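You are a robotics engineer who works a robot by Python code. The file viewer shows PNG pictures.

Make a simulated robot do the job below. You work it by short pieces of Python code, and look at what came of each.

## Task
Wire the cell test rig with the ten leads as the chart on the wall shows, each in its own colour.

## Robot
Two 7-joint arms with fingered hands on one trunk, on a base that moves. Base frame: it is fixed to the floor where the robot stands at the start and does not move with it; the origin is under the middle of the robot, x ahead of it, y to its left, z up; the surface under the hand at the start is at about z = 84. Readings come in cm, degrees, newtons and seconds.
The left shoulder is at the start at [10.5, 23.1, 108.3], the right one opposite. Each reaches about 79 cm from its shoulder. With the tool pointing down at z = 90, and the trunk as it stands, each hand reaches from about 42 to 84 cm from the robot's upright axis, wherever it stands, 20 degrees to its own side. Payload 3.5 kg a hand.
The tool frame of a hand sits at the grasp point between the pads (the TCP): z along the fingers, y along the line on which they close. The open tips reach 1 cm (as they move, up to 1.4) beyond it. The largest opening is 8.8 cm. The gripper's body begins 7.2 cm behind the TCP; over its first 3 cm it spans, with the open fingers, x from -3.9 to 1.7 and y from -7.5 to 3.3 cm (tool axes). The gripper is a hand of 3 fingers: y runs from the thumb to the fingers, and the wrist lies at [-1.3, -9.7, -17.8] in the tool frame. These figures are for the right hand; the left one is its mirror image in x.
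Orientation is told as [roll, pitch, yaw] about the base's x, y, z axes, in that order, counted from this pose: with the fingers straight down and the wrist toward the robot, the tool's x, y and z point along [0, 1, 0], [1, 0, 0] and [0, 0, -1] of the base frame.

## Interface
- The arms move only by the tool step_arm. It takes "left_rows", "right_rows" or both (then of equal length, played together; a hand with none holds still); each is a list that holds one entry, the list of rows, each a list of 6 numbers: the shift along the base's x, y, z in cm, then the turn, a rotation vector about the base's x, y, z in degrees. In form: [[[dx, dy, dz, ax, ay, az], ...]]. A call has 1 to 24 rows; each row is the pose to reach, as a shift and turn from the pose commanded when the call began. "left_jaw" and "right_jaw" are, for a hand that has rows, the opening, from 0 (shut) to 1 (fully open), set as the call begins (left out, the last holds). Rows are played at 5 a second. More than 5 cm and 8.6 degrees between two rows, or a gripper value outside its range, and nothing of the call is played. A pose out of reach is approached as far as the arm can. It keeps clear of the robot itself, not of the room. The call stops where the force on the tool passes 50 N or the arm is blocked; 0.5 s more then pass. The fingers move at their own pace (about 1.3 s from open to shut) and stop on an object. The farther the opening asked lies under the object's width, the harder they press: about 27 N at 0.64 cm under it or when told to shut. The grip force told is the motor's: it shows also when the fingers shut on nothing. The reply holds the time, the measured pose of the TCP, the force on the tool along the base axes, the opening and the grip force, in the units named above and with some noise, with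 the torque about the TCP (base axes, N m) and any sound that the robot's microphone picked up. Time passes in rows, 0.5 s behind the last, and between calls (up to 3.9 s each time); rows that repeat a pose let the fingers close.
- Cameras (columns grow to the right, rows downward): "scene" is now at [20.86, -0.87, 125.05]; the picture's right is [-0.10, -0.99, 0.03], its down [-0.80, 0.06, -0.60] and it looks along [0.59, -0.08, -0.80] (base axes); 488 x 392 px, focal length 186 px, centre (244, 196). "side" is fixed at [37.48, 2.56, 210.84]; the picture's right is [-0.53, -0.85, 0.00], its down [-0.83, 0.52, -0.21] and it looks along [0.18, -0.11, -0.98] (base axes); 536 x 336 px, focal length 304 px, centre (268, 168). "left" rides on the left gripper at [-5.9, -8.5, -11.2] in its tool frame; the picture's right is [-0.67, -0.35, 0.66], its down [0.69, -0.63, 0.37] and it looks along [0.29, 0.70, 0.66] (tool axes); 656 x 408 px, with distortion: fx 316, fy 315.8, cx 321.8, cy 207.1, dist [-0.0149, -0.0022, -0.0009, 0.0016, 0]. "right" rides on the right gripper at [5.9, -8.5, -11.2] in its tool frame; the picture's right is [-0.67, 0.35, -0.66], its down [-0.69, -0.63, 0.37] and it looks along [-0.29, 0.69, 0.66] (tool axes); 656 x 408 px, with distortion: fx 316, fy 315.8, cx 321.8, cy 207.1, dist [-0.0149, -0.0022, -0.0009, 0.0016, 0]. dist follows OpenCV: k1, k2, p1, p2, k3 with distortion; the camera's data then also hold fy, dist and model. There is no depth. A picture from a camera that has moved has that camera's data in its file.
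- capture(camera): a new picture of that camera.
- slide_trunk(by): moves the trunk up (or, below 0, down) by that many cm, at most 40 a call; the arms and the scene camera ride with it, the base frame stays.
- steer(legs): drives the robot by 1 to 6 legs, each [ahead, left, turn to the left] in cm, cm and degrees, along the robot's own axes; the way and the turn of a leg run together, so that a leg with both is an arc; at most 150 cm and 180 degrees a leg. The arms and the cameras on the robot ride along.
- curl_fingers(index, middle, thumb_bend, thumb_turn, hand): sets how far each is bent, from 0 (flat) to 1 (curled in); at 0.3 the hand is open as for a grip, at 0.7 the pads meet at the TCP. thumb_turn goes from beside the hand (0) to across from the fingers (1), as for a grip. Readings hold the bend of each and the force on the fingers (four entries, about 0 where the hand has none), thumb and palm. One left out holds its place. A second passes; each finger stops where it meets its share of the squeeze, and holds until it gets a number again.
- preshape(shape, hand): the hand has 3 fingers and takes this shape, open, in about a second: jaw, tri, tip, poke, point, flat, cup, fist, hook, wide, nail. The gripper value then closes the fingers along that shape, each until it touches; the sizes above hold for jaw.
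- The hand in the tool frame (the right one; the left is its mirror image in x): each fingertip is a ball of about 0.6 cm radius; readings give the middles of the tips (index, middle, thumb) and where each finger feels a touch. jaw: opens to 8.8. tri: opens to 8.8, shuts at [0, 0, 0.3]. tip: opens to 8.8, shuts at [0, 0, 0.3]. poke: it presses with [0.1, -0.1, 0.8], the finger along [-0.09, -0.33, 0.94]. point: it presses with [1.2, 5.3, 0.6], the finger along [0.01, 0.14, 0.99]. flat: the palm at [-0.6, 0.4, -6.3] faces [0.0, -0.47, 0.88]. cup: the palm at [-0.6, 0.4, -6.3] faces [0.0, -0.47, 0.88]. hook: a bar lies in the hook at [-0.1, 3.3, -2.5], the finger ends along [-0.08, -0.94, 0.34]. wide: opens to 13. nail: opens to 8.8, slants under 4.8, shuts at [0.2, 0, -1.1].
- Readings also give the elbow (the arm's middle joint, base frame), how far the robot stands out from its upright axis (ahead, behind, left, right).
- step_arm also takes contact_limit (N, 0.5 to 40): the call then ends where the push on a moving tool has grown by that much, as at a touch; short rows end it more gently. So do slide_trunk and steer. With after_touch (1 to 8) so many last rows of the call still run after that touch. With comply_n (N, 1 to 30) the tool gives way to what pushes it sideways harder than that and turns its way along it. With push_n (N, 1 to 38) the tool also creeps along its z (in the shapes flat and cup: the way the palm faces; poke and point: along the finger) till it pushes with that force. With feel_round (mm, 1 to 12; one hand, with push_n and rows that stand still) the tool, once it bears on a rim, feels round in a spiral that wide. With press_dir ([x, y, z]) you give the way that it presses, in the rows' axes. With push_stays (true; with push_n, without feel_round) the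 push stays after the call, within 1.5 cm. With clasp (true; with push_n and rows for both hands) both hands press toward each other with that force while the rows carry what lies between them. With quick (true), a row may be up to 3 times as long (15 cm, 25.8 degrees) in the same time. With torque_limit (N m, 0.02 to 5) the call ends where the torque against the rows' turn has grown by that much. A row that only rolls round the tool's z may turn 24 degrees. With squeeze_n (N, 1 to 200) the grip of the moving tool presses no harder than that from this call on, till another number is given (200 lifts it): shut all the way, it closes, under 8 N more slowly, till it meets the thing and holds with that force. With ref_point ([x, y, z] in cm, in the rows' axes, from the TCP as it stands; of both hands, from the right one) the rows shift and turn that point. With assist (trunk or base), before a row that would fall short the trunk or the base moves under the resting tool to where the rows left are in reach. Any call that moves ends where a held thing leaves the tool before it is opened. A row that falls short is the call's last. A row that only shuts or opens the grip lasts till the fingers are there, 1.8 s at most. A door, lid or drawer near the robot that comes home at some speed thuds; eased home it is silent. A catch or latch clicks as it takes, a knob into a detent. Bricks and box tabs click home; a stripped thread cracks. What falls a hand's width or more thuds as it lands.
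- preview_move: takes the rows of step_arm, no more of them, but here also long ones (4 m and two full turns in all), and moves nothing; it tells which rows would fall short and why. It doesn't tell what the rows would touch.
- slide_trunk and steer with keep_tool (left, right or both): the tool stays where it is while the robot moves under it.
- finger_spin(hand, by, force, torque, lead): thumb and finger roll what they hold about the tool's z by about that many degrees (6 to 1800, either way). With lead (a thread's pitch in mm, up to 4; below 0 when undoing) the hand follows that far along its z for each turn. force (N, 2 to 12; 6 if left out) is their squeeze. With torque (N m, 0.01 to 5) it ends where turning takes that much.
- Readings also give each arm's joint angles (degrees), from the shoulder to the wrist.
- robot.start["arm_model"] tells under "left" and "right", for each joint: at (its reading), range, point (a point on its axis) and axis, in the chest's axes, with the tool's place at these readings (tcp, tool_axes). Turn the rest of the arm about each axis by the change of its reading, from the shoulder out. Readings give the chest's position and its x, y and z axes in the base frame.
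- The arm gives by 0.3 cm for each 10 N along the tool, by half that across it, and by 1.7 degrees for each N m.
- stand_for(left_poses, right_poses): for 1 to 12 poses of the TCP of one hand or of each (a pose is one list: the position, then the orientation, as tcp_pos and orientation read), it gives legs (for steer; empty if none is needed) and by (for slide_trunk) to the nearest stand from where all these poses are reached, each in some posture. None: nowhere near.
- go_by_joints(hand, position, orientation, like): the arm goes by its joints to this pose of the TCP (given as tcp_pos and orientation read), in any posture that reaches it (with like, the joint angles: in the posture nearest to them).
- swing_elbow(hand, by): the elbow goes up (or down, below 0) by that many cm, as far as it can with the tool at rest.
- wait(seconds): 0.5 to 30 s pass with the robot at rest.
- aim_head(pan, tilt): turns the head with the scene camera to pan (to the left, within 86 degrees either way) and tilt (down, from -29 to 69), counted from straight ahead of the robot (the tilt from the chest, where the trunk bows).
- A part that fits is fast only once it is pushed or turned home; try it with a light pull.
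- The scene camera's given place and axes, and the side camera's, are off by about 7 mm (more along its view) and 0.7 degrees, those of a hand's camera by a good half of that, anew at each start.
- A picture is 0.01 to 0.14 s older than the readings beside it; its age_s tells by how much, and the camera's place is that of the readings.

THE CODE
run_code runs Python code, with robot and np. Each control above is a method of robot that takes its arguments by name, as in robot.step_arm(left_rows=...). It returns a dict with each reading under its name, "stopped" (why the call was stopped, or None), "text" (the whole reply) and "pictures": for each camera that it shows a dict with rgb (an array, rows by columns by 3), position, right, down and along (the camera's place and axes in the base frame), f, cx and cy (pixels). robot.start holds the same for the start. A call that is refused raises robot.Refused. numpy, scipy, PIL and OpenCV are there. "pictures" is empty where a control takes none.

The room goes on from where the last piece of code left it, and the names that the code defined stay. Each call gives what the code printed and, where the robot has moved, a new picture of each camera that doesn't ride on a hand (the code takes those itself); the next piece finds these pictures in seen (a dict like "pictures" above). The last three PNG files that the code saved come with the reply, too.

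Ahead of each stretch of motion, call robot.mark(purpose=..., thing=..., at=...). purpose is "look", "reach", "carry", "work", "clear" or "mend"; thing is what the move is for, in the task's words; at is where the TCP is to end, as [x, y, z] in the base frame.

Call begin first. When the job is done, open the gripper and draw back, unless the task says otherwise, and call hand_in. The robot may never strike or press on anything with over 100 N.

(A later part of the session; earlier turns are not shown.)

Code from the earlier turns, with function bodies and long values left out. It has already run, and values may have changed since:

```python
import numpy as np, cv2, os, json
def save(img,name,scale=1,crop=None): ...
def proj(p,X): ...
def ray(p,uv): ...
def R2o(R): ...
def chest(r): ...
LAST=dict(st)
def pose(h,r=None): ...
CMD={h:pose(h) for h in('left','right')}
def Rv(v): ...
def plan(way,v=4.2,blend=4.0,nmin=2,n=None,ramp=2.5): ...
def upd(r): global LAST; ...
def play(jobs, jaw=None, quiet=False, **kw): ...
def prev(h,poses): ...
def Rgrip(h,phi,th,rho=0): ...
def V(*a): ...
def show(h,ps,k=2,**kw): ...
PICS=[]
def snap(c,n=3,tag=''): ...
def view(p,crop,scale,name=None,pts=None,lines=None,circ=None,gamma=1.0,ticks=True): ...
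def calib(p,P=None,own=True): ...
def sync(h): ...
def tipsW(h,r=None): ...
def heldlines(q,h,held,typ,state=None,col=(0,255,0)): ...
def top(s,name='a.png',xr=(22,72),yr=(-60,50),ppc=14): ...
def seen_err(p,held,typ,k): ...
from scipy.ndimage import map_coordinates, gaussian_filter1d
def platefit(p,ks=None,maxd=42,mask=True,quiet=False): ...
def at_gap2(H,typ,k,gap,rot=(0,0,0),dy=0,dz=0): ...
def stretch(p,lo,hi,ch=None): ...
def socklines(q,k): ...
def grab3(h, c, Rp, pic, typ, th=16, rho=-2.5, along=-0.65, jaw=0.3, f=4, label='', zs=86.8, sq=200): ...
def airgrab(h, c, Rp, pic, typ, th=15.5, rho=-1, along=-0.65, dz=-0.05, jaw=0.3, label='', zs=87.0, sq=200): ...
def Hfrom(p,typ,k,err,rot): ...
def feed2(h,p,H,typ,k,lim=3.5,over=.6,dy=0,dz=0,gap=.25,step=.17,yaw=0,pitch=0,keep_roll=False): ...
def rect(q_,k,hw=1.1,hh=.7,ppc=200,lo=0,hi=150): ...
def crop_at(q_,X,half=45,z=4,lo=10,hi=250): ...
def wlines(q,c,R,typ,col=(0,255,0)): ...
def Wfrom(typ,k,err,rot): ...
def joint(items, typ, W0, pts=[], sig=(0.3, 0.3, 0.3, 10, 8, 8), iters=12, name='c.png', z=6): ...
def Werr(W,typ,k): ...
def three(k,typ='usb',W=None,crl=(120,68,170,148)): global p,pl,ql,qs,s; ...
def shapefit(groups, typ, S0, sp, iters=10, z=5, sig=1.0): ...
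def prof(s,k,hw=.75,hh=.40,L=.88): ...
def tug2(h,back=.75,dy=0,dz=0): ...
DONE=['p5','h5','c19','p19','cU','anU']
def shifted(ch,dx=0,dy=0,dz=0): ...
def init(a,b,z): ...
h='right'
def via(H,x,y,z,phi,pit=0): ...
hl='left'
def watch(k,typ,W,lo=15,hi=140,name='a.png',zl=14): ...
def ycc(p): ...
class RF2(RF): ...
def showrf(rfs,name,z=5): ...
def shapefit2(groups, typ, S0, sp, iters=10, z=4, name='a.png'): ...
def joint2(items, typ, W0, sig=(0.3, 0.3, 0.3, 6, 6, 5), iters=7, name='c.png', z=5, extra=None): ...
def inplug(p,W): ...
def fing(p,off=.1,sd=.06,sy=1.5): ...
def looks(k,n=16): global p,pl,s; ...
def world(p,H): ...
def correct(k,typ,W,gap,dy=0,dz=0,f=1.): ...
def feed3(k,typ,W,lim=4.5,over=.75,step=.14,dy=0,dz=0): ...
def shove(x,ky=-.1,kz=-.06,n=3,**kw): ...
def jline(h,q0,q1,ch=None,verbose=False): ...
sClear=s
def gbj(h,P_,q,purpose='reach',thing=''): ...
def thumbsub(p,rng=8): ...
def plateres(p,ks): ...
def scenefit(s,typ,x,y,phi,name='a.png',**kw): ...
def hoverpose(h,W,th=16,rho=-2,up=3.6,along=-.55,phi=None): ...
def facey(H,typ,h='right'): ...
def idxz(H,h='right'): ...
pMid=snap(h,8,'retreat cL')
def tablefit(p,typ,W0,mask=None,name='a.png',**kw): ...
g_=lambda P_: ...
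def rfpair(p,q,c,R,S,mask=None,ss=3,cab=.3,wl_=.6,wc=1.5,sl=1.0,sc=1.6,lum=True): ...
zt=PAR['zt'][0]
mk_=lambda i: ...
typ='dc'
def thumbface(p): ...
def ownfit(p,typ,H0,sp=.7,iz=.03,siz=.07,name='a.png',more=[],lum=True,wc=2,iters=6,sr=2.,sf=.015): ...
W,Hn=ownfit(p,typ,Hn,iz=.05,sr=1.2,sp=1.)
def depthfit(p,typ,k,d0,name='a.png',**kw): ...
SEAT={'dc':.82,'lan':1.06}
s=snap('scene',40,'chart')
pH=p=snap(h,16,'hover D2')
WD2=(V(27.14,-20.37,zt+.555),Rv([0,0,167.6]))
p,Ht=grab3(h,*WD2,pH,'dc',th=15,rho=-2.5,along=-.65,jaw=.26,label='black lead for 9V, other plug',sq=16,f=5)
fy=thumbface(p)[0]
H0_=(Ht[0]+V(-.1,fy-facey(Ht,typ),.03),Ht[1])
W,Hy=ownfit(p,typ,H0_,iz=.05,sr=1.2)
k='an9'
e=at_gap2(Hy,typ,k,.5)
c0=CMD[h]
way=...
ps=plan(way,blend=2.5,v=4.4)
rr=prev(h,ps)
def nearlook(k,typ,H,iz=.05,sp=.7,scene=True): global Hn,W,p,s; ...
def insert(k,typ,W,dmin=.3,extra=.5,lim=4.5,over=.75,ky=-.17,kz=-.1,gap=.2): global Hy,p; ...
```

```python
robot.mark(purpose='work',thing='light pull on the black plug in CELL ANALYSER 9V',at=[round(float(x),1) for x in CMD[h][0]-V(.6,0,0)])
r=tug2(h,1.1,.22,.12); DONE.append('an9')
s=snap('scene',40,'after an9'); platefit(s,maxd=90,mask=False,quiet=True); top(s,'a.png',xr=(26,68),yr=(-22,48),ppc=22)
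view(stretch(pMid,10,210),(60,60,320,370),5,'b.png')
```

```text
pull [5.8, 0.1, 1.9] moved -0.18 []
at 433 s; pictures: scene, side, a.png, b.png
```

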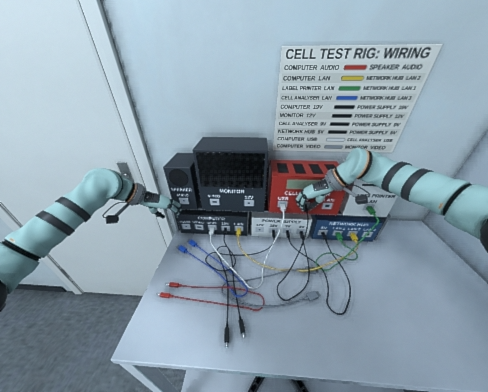

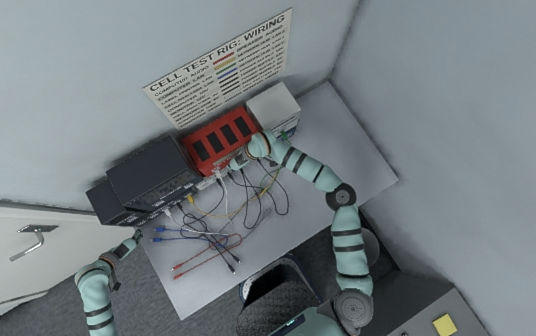

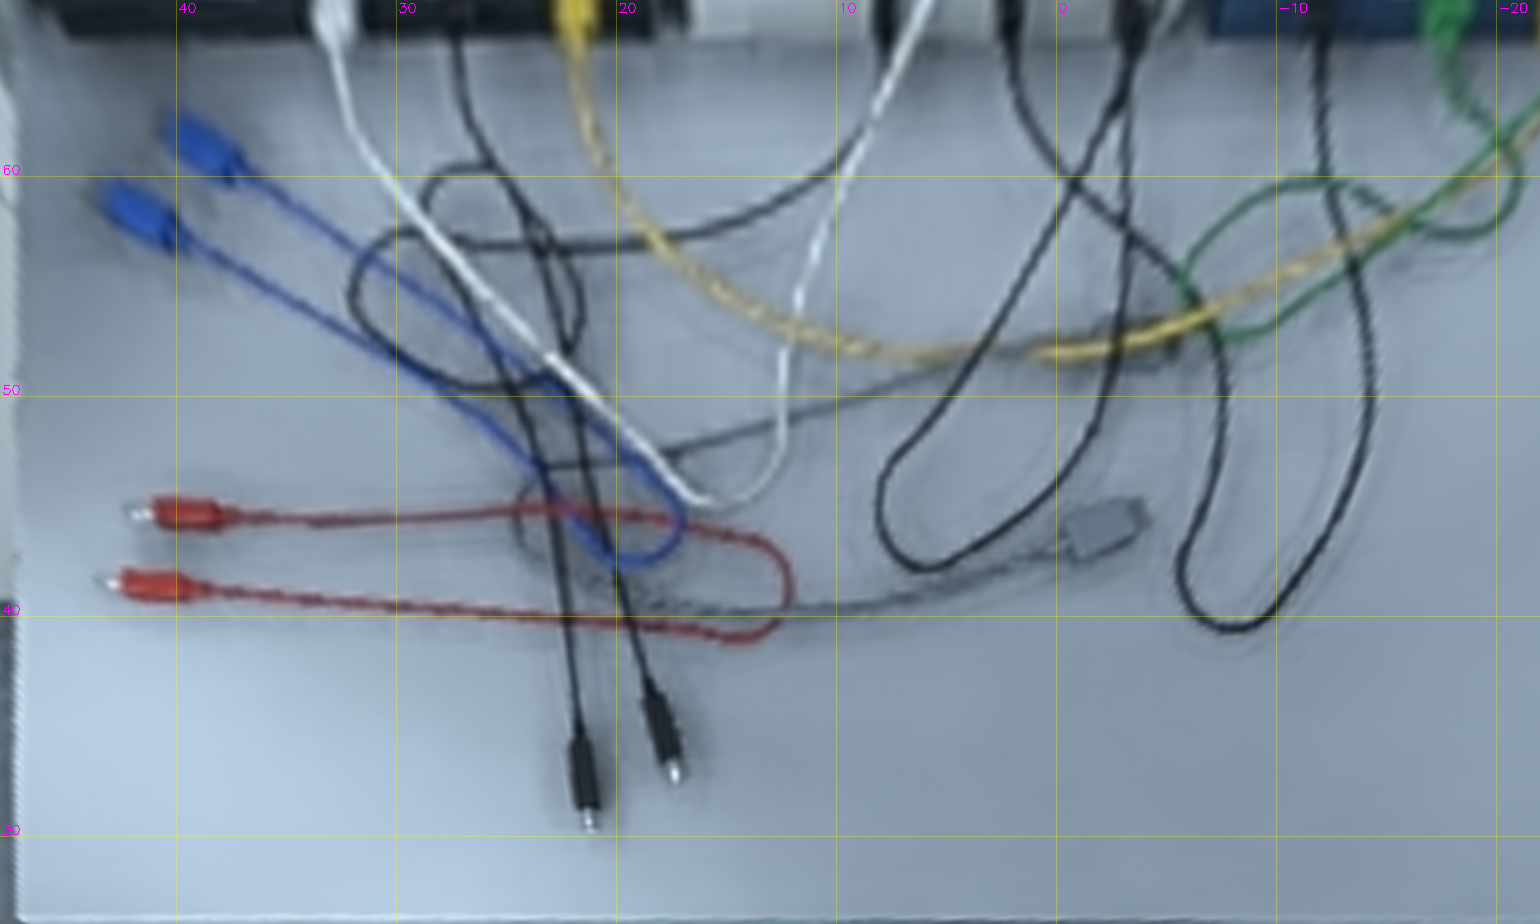

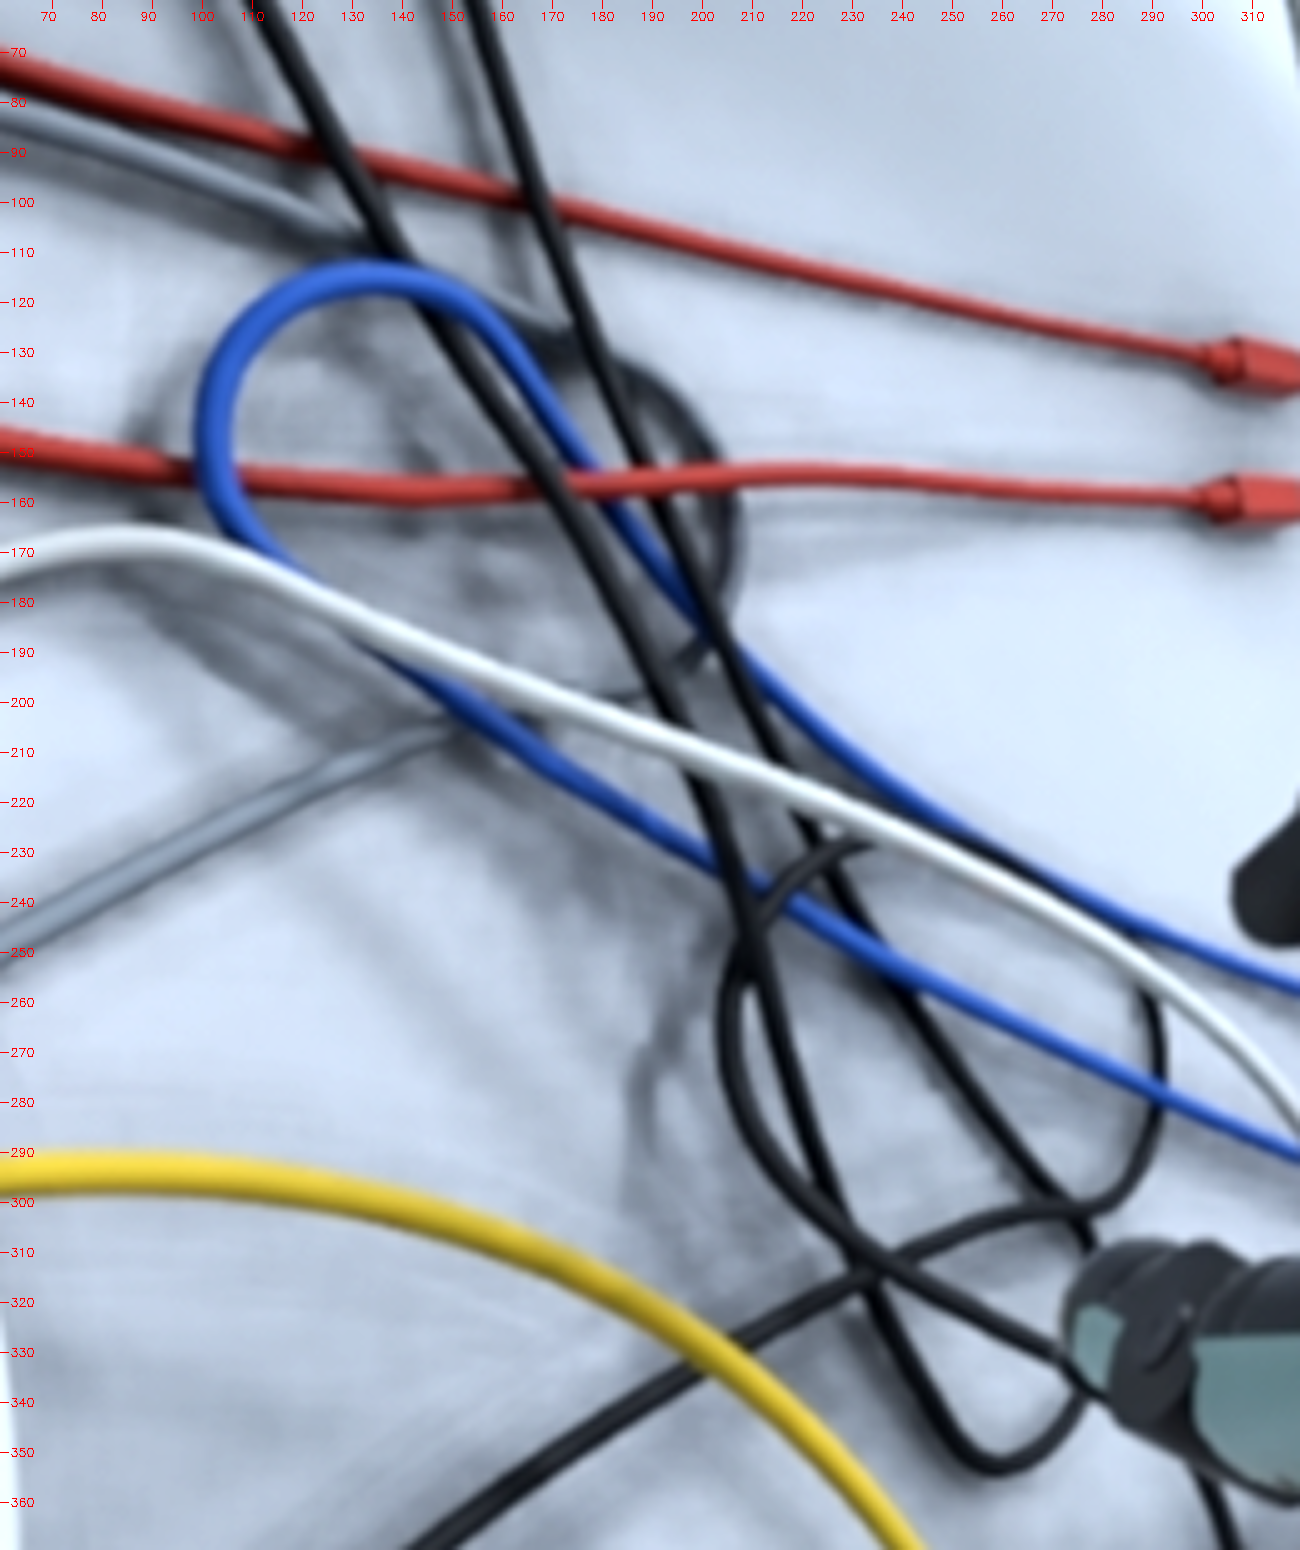

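```python
platefit(pMid,maxd=45); qM=calib(pMid); print(qM['position'])
sC=sClear; qS=calib(sC); print(qS['position'])
def ridge(p,pts,chan,rad=3.):
    # snap a hand-drawn polyline to the ridge of chan, return dense points
    pts=np.array(pts,float); d=np.r_[0,np.cumsum(np.linalg.norm(np.diff(pts,axis=0),axis=1))]; t=np.arange(0,d[-1],1.); P=np.c_[np.interp(t,d,pts[:,0]),np.interp(t,d,pts[:,1])]
    for it in range(3):
        P=gaussian_filter1d(P,1.5,axis=0,mode='nearest'); T=np.gradient(P,axis=0); T/=np.linalg.norm(T,axis=1,keepdims=True); N=np.c_[-T[:,1],T[:,0]]; o=np.linspace(-rad,rad,25)
        Q=P[:,None]+o[None,:,None]*N[:,None]; v=map_coordinates(chan,[Q[...,1],Q[...,0]],order=1); v=np.clip(v-(v.min(1,keepdims=True)+v.max(1,keepdims=True))/2,0,None); P=P+N*((v*o).sum(1)/(v.sum(1)+1e-6))[:,None]
    return gaussian_filter1d(P,1.,axis=0,mode='nearest')
def match3d(qa,Pa,qb,Pb):
    da=ray(qa,Pa); db=ray(qb,Pb); da/=np.linalg.norm(da,axis=1,keepdims=True); db/=np.linalg.norm(db,axis=1,keepdims=True); b=qb['position']-qa['position']; out=[]
    for d in da:
        n=np.cross(d,b); n/=np.linalg.norm(n); e=db@n; c=[]
        for j in np.where(e[:-1]*e[1:]<0)[0]:
            w=e[j]/(e[j]-e[j+1]); d2=db[j]*(1-w)+db[j+1]*w; t=np.linalg.lstsq(np.c_[d,-d2],b,rcond=None)[0]; X=qa['position']+d*t[0]
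            if 83.5<X[2]<89: c.append(X.round(2).tolist())
        out.append(c)
    return out
bl=lambda p:ycc(p)[1]
Pa=ridge(pMid,[(190,172),(172,145),(160,126),(148,117),(133,114),(118,118),(107,130),(102,146),(104,161),(113,174),(125,183)],bl(pMid),5)
view(stretch(sC,10,230),(215,240,275,290),16,'a.png'); print(proj(qS,[V(42.3,19.5,85.5),V(44.3,17,85.5)]))
view(pMid,(80,90,220,200),7,'b.png',pts=Pa[::4])
```

```text
true-reading [0.02 0.04 0.05] rot [-0.03  0.07 -0.  ] {'spk': (1, 0.85), 'cU': (16, 0.23)}
[ 49.72   8.17 104.11]
[ 20.97  15.52 126.8 ]
[[235.57 265.34]
 [246.68 258.09]]
at 433 s; pictures: a.png, b.png
```

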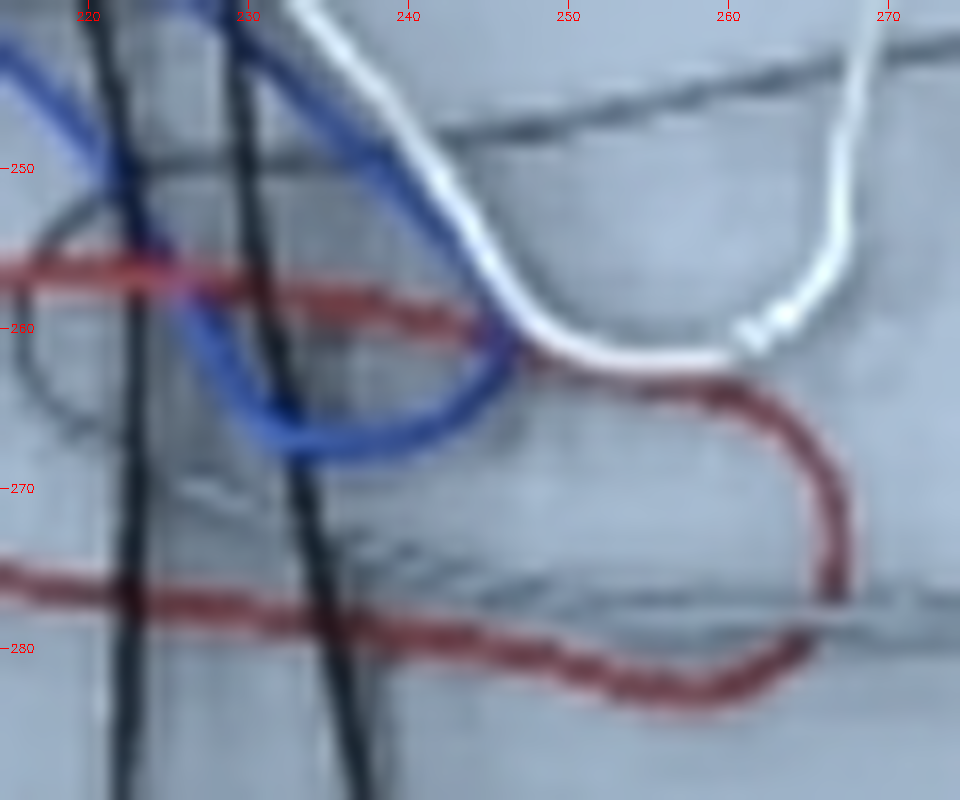

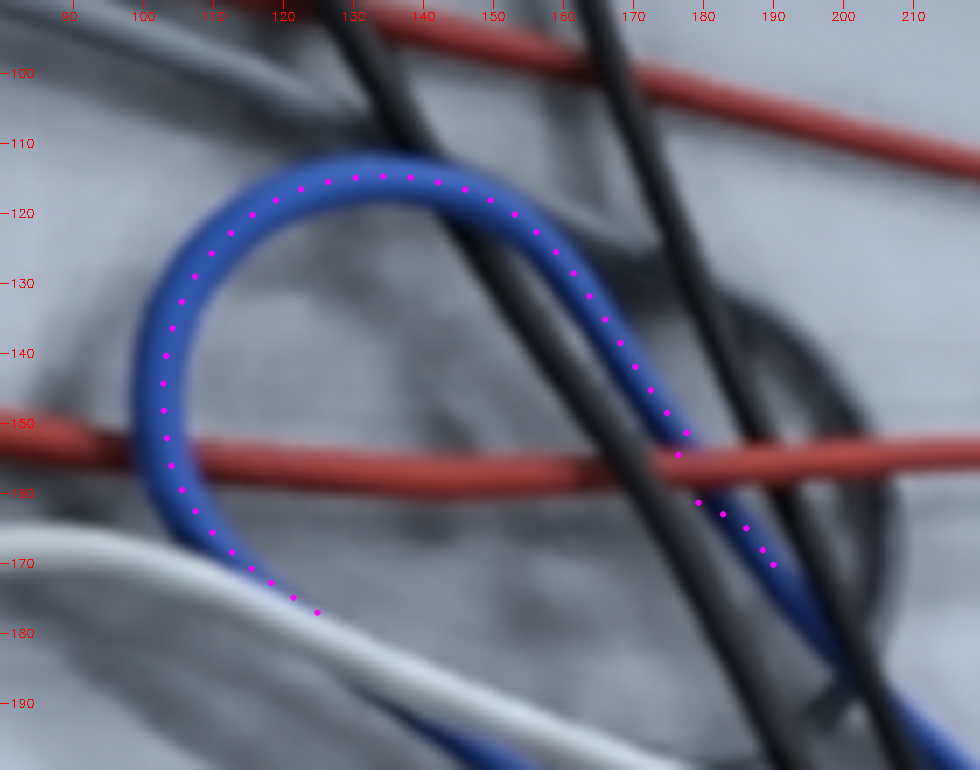

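```python
Pb=ridge(sC,[(226,258),(229,263),(232,266.5),(236,267.3),(241,266.3),(245,263.5),(246,260),(243.5,256),(239,250)],bl(sC),2.2)
print('blue',match3d(qM,Pa[28::6],qS,Pb))
rd=lambda p:ycc(p)[2]
print('red',match3d(qM,ridge(pMid,[(60,149),(100,153),(145,158),(190,155),(220,154)],rd(pMid),5)[::14],qS,ridge(sC,[(215,256),(225,257),(240,259.5),(248,262),(258,264)],rd(sC),2)))
dk=lambda p:-ycc(p)[0]
print('A right',match3d(qM,ridge(pMid,[(115,68),(140,115),(168,152),(190,195)],dk(pMid),5)[::14],qS,ridge(sC,[(229,243),(230.5,255),(233,268),(237,285)],dk(sC),1.6)))
s2=[P_ for P_ in PICS if P_['tag']=='after cL' and P_['cam']=='scene'][-1]
print('white',match3d(qM,ridge(pMid,[(20,200),(45,177),(85,167),(130,182),(190,208)],ycc(pMid)[0],5)[::14],calib(s2),ridge(s2,[(228,236),(240,248),(247,257),(254,259),(261,256.5),(265,250)],ycc(s2)[0],1.8)))
```

```text
blue [[[43.83, 21.79, 85.06]], [[43.51, 21.56, 85.14]], [[43.2, 21.35, 85.22]], [[42.89, 21.15, 85.29]], [[42.59, 20.94, 85.36]], [[42.33, 20.7, 85.41], [43.69, 18.39, 88.86]], [[42.11, 20.42, 85.44], [43.49, 18.19, 88.85]], [[41.96, 20.11, 85.45], [43.33, 17.99, 88.76]], [[41.88, 19.76, 85.45], [43.21, 17.79, 88.61]], [[41.87, 19.39, 85.44], [43.12, 17.61, 88.41]], [[41.91, 19.04, 85.42], [43.06, 17.45, 88.16]], [[42.01, 18.69, 85.39], [43.02, 17.3, 87.85]], [[42.15, 18.37, 85.32], [43.02, 17.2, 87.47]], [[42.35, 18.1, 85.22], [43.05, 17.16, 87.01]], [[42.59, 17.87, 85.1], [43.1, 17.17, 86.47]], [[42.85, 17.7, 84.93], [43.2, 17.22, 85.91]], [[43.07, 17.69, 84.56], [43.38, 17.24, 85.49]], [[43.25, 17.83, 84.0], [43.65, 17.23, 85.25]], [[43.95, 17.22, 85.11]], [[44.25, 17.25, 84.96]], [[44.54, 17.34, 84.86]], [[44.79, 17.47, 84.81]], [[45.04, 17.66, 84.77]], [[45.25, 17.84, 84.77]], [[45.45, 18.04, 84.8]], [[45.66, 18.27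, 84.85]]]
red [[[43.74, 15.57, 84.25]], [[43.84, 16.12, 84.25]], [[43.97, 16.74, 84.36]], [[44.12, 17.22, 84.47]], [[44.23, 18.05, 84.64]], [[44.33, 18.8, 84.73]], [[44.4, 19.61, 84.82]], [[44.42, 20.47, 84.95]], [[44.43, 21.34, 85.17]], [[44.42, 22.29, 85.35]], [[44.36, 23.39, 85.44]], []]
A right [[[38.82, 19.1, 84.87]], [[39.47, 19.31, 84.86]], [[40.22, 19.54, 84.84]], [[40.98, 19.82, 84.81]], [[41.8, 19.99, 84.8]], [[42.57, 20.26, 85.27]], [[43.37, 20.53, 85.28]], [[44.14, 20.85, 85.38]], [[45.0, 21.05, 85.58]], [[45.86, 21.24, 85.76]], [[46.74, 21.41, 85.9]]]
white [[[46.29, 13.46, 84.14]], [[45.9, 13.76, 84.47]], [[45.52, 14.18, 84.7]], [[45.16, 14.78, 84.62]], [[44.99, 15.36, 84.74]], [[44.92, 15.99, 84.8]], [[45.02, 16.61, 84.97]], [[45.32, 17.13, 85.21]], [[45.72, 17.63, 85.45]], [[46.15, 18.14, 85.71]], [[46.58, 18.65, 85.98]], [[47.01, 19.21, 86.23]], [[47.44, 19.8, 86.48]], [[47.89, 20.45, 86.7]]]
at 433 s; pictures: none, as the robot has not moved
```

```python
c=CMD[h]; m_=(V(46,8,109),Rgrip(h,70,8,-2))
ps=[c,c]+plan([c,(c[0]+V(-1.8,0,3.5),c[1]),(V(54,1,107.5),Rgrip(h,20,14,-2)),m_],blend=3,v=4.4); rr=prev(h,ps)
robot.mark(purpose='clear',thing='let go of the black plug in CELL ANALYSER 9V',at=[46,8,109])
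r=play({h:ps},jaw={h:.34},quiet=True)
robot.mark(purpose='reach',thing='blue lead, its bend',at=[42.5,17.9,85.2])
r=upd(robot.slide_trunk(by=-9)); print(chest(LAST)[0])
for x_ in(h,hl): sync(x_); print(CMD[x_][0],R2o(CMD[x_][1]))
RU=Rgrip(h,136,0,-2); U_=V(42.5,17.92,85.2); gU=V(U_[0],U_[1],84.93)-RU@V(-.1,0,.3); hov=(gU+V(0,0,4.2),RU)
ps=plan([CMD[h],(V(43,16,95),Rgrip(h,120,2,-2)),hov],blend=3,v=4.2); rr=prev(h,ps+[(gU,RU)])
if 'every row is in reach' in rr['text']:
    r=play({h:ps},jaw={h:.17}); pH=p=snap(h,16,'hover blue U'); q=calib(p)
    X_b=[[43.2,21.35,85.22],[42.33,20.7,85.41],[41.88,19.76,85.45],[42.01,18.69,85.39],[42.35,18.1,85.22],[43.2,17.25,85.15],[44.25,17.25,84.96],[45.25,17.84,84.77]]
    tp=gU+np.array(LAST[h+'_fingertips'])@RU.T; print(tp)
    view(stretch(p,10,220),(150,160,370,380),6,'a.png',pts=proj(q,X_b),circ=[(u_,.6*316/np.linalg.norm(t_-q['position'])) for u_,t_ in zip(proj(q,tp),tp)])
```

```text
every row is in reach
right fingertips at the last pose, as now bent (base frame): [[45.0, 7.9, 108.6], [45.5, 9.2, 108.9], [46.9, 7.6, 108.8]]
[  4.55  14.98 107.14]
[ 45.85   8.2  100.37] [ -7.8  -1.7 160.1]
[60.12 43.91 89.92] [ 21.6  -4.7 -78.8]
every row is in reach
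right fingertips at the last pose, as now bent (base frame): [[41.6, 15.9, 84.7], [40.6, 16.9, 84.7], [44.2, 19.4, 84.6]]
right tcp [42.6, 17.88, 89.25] [0.1, -2.5, -133.6] F [0.6, 0.3, 0.2] M [-0.02, 0.01, 0.02] w 1.34 g 0.1 ff [0.0, 0.0, 0.0, 0.0, 0.1, 0.1]
   q [120.7, 14.2, -99.2, 70.2, -97.3, 134.1, -22.1] elbow [38.49, 0.41, 115.03] tips [[0.44, 1.36, 0.31], [-0.9, 1.34, 0.27], [-0.05, -1.44, 0.32]]
   stopped: None | clock: 441.8 | right joints allow a turn about the tool's z of: [150.0, -200.0]
[[41.94 16.57 84.97]
 [40.99 17.51 85.01]
 [43.54 18.92 84.86]]
at 442 s; pictures: scene, side, a.png
```

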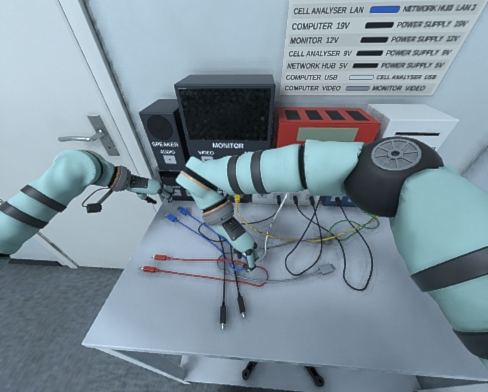

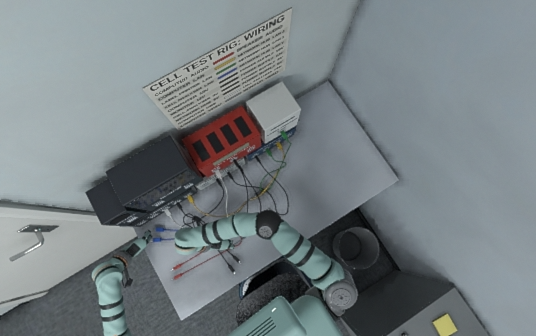

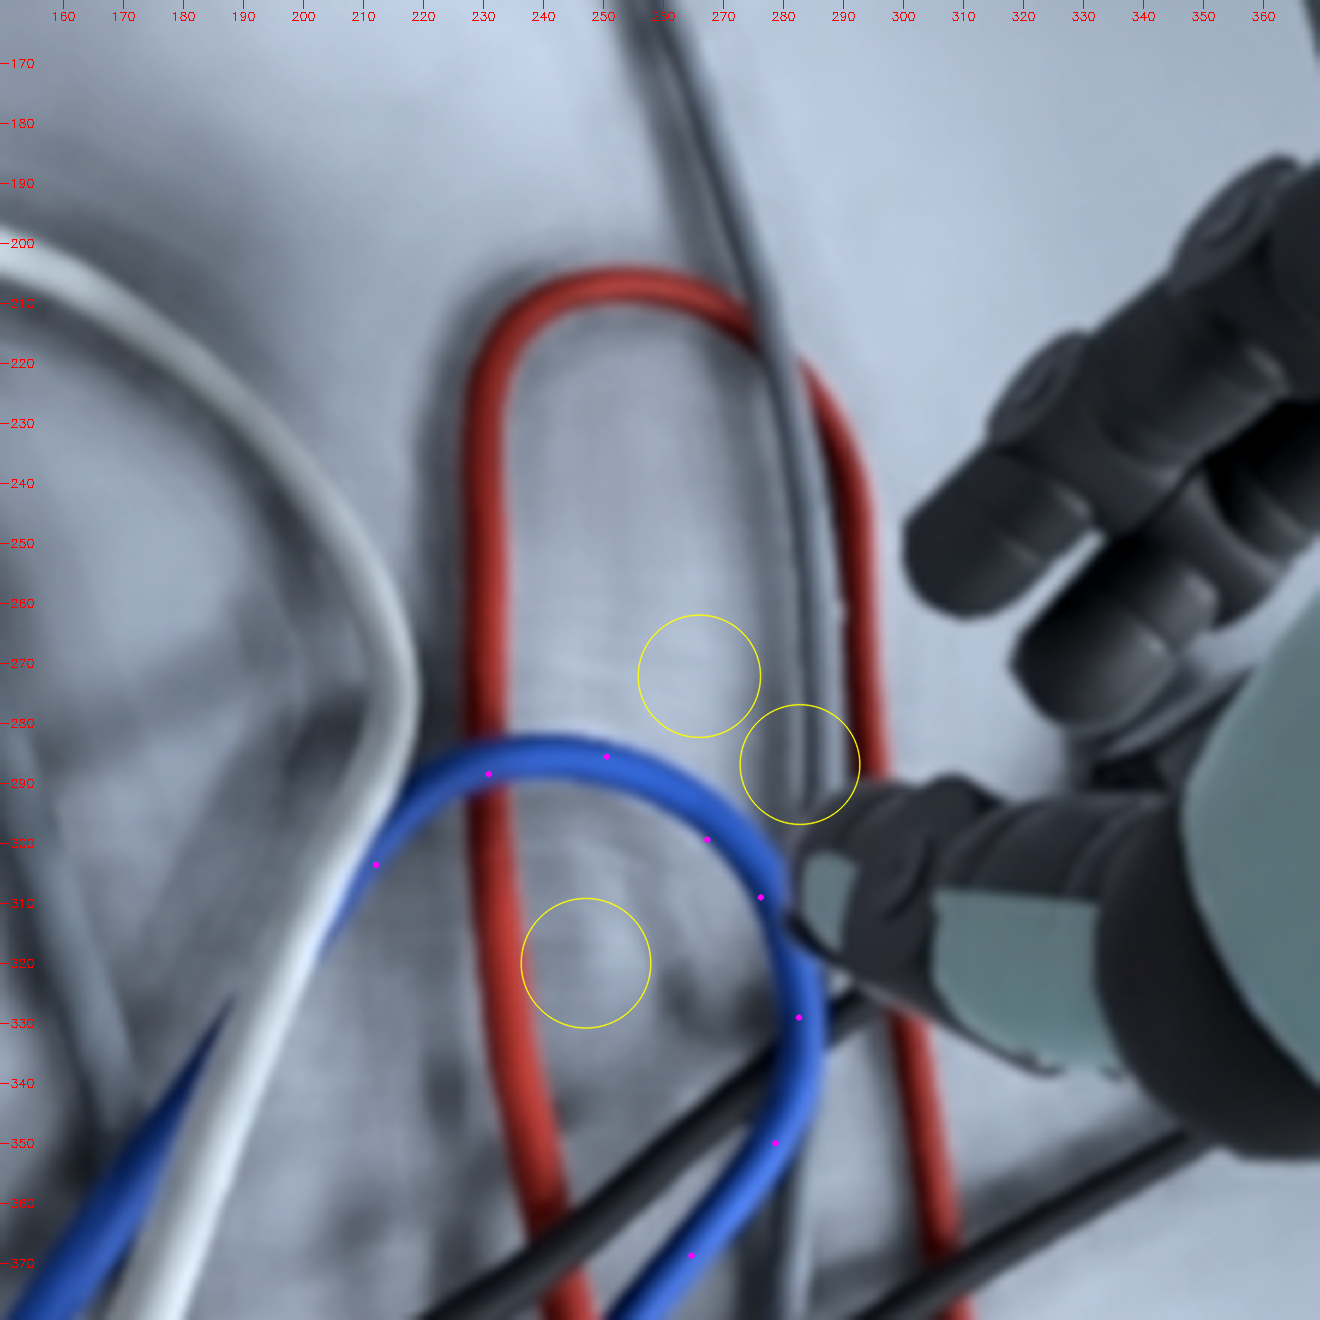

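```python
gU2=gU+V(-.05,-.03,0)+(CMD[h][0]-pose(h)[0])*[1,1,0]*.5
r=play({h:plan([CMD[h],(gU2,RU)],v=1.6,ramp=1.5)},quiet=True); print(r[h+'_wrist_force'],tipsW(h))
c=CMD[h]; r=play({h:[c]*2},jaw={h:0},squeeze_n=14); print(r[h+'_touch'])
p=snap(h,10,'blue U held'); view(stretch(p,10,220),(170,190,390,400),5,'a.png')
```

```text
[0.6, -0.2, 4.1] [[42.09 16.54 84.81]
 [41.14 17.48 84.84]
 [43.67 18.89 84.68]]
right tcp [42.77, 17.86, 85.09] [0.2, -2.3, -133.9] F [1.3, 0.1, 4.1] M [0.02, -0.05, 0.0] w 0.0 g 13.8 ff [0.0, 0.0, 0.1, 0.0, 4.3, 0.0]
   q [116.0, 12.4, -99.7, 69.3, -98.3, 129.5, -18.9] elbow [39.02, 0.41, 112.31] tips [[0.57, 0.33, 0.38], [-0.86, 0.08, 0.32], [0.0, -0.52, 0.35]]
   stopped: None | clock: 444.3 | right joints allow a turn about the tool's z of: [160.0, -200.0]
[None, None, [0.22, -0.87, 1.08]]
at 444 s; pictures: scene, side, a.png
```

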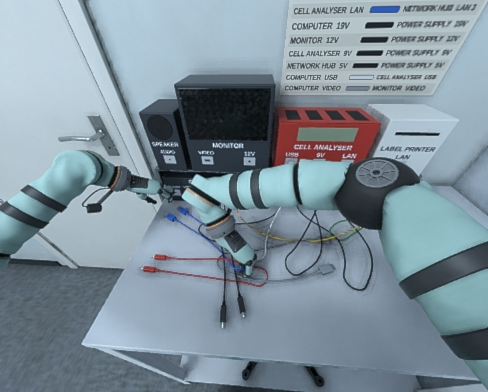

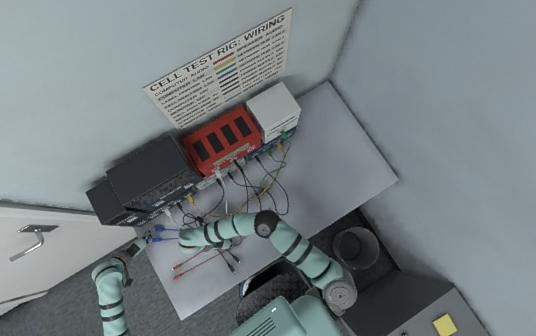

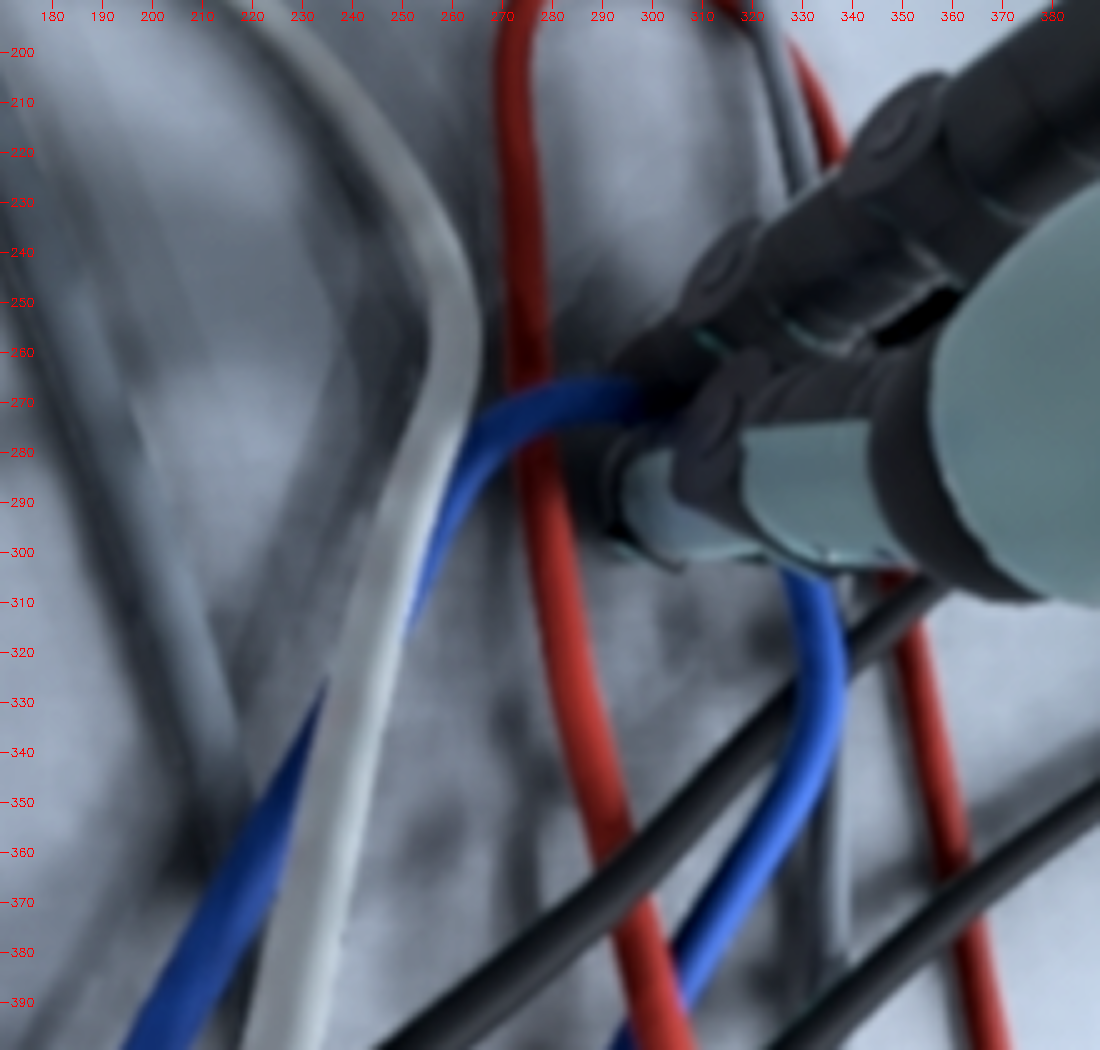

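```python
s=snap('scene',8); sd=snap('side',8); p=snap('right',4); pl=snap('left',4)
save(s,'a.png',3); save(sd,'b.png',3); save(np.vstack([p['rgb'],pl['rgb']]),'c.png',1.6)
print({k:v for k,v in LAST.items() if k!='text'})
```

```text
{'stopped': None, 'clock': 444.3, 'left_tcp_pos': [60.26, 43.99, 89.67], 'left_orientation': [21.6, -4.9, -78.8], 'left_wrist_force': [-0.5, 0.2, 0.0], 'left_mean force': [-0.11, 0.04, -0.12], 'left_moment': [-0.02, 0.0, -0.02], 'left_gripper_width': 3.01, 'left_gripper_force': 0.0, 'left_shape': 'jaw', 'left_bend': [0.55, 0.55, 0.56, 1.0], 'left_finger forces': [0.0, 0.1, 0.1, 0.0, 0.1, 0.0], 'left_fingertips': [[-0.51, 2.26, 0.41], [0.93, 2.2, 0.32], [-0.12, -2.34, 0.29]], 'left_joint angles': [52.2, 66.0, -21.1, 90.9, 118.3, -77.6, -40.2], 'left_elbow': [26.21, 62.83, 99.23], 'right_tcp_pos': [42.77, 17.86, 85.09], 'right_orientation': [0.2, -2.3, -133.9], 'right_wrist_force': [1.3, 0.1, 4.1], 'right_mean force': [1.08, 0.91, 4.9], 'right_moment': [0.02, -0.05, 0.0], 'right_gripper_width': 0.0, 'right_gripper_force': 13.8, 'right_shape': 'jaw', 'right_bend': [0.69, 0.71, 0.7, 1.0], 'right_finger forces': [0.0, 0.0, 0.1, 0.0, 4.3, 0.0], 'right_fingertips': [[0.57, 0.33, 0.38], [-0.86, 0.08, 0.32], [0.0, -0.52, 0.35]], 'right_touch': [None, None, [0.22, -0.87, 1.08]], 'right_joint angles': [116.0, 12.4, -99.7, 69.3, -98.3, 129.5, -18.9], 'right_elbow': [39.02, 0.41, 112.31], "right joints allow a turn about the tool's z of": [160.0, -200.0], 'trunk travel left (down, up)': [-15.3, 30.1], 'robot x, y, heading': [0.28, 14.53, 0.2], 'stands out': [62.7, 26.4, 55.5, 30.5], 'chest position': [4.6, 15.09, 107.16], 'chest axes': [[0.9709, 0.0009, -0.2396], [-0.0014, 1.0, -0.0019], [0.2395, 0.0022, 0.9709]], 'head pan, tilt': [3.9, 26.9]}
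at 444 s; pictures: a.png, b.png, c.png
```

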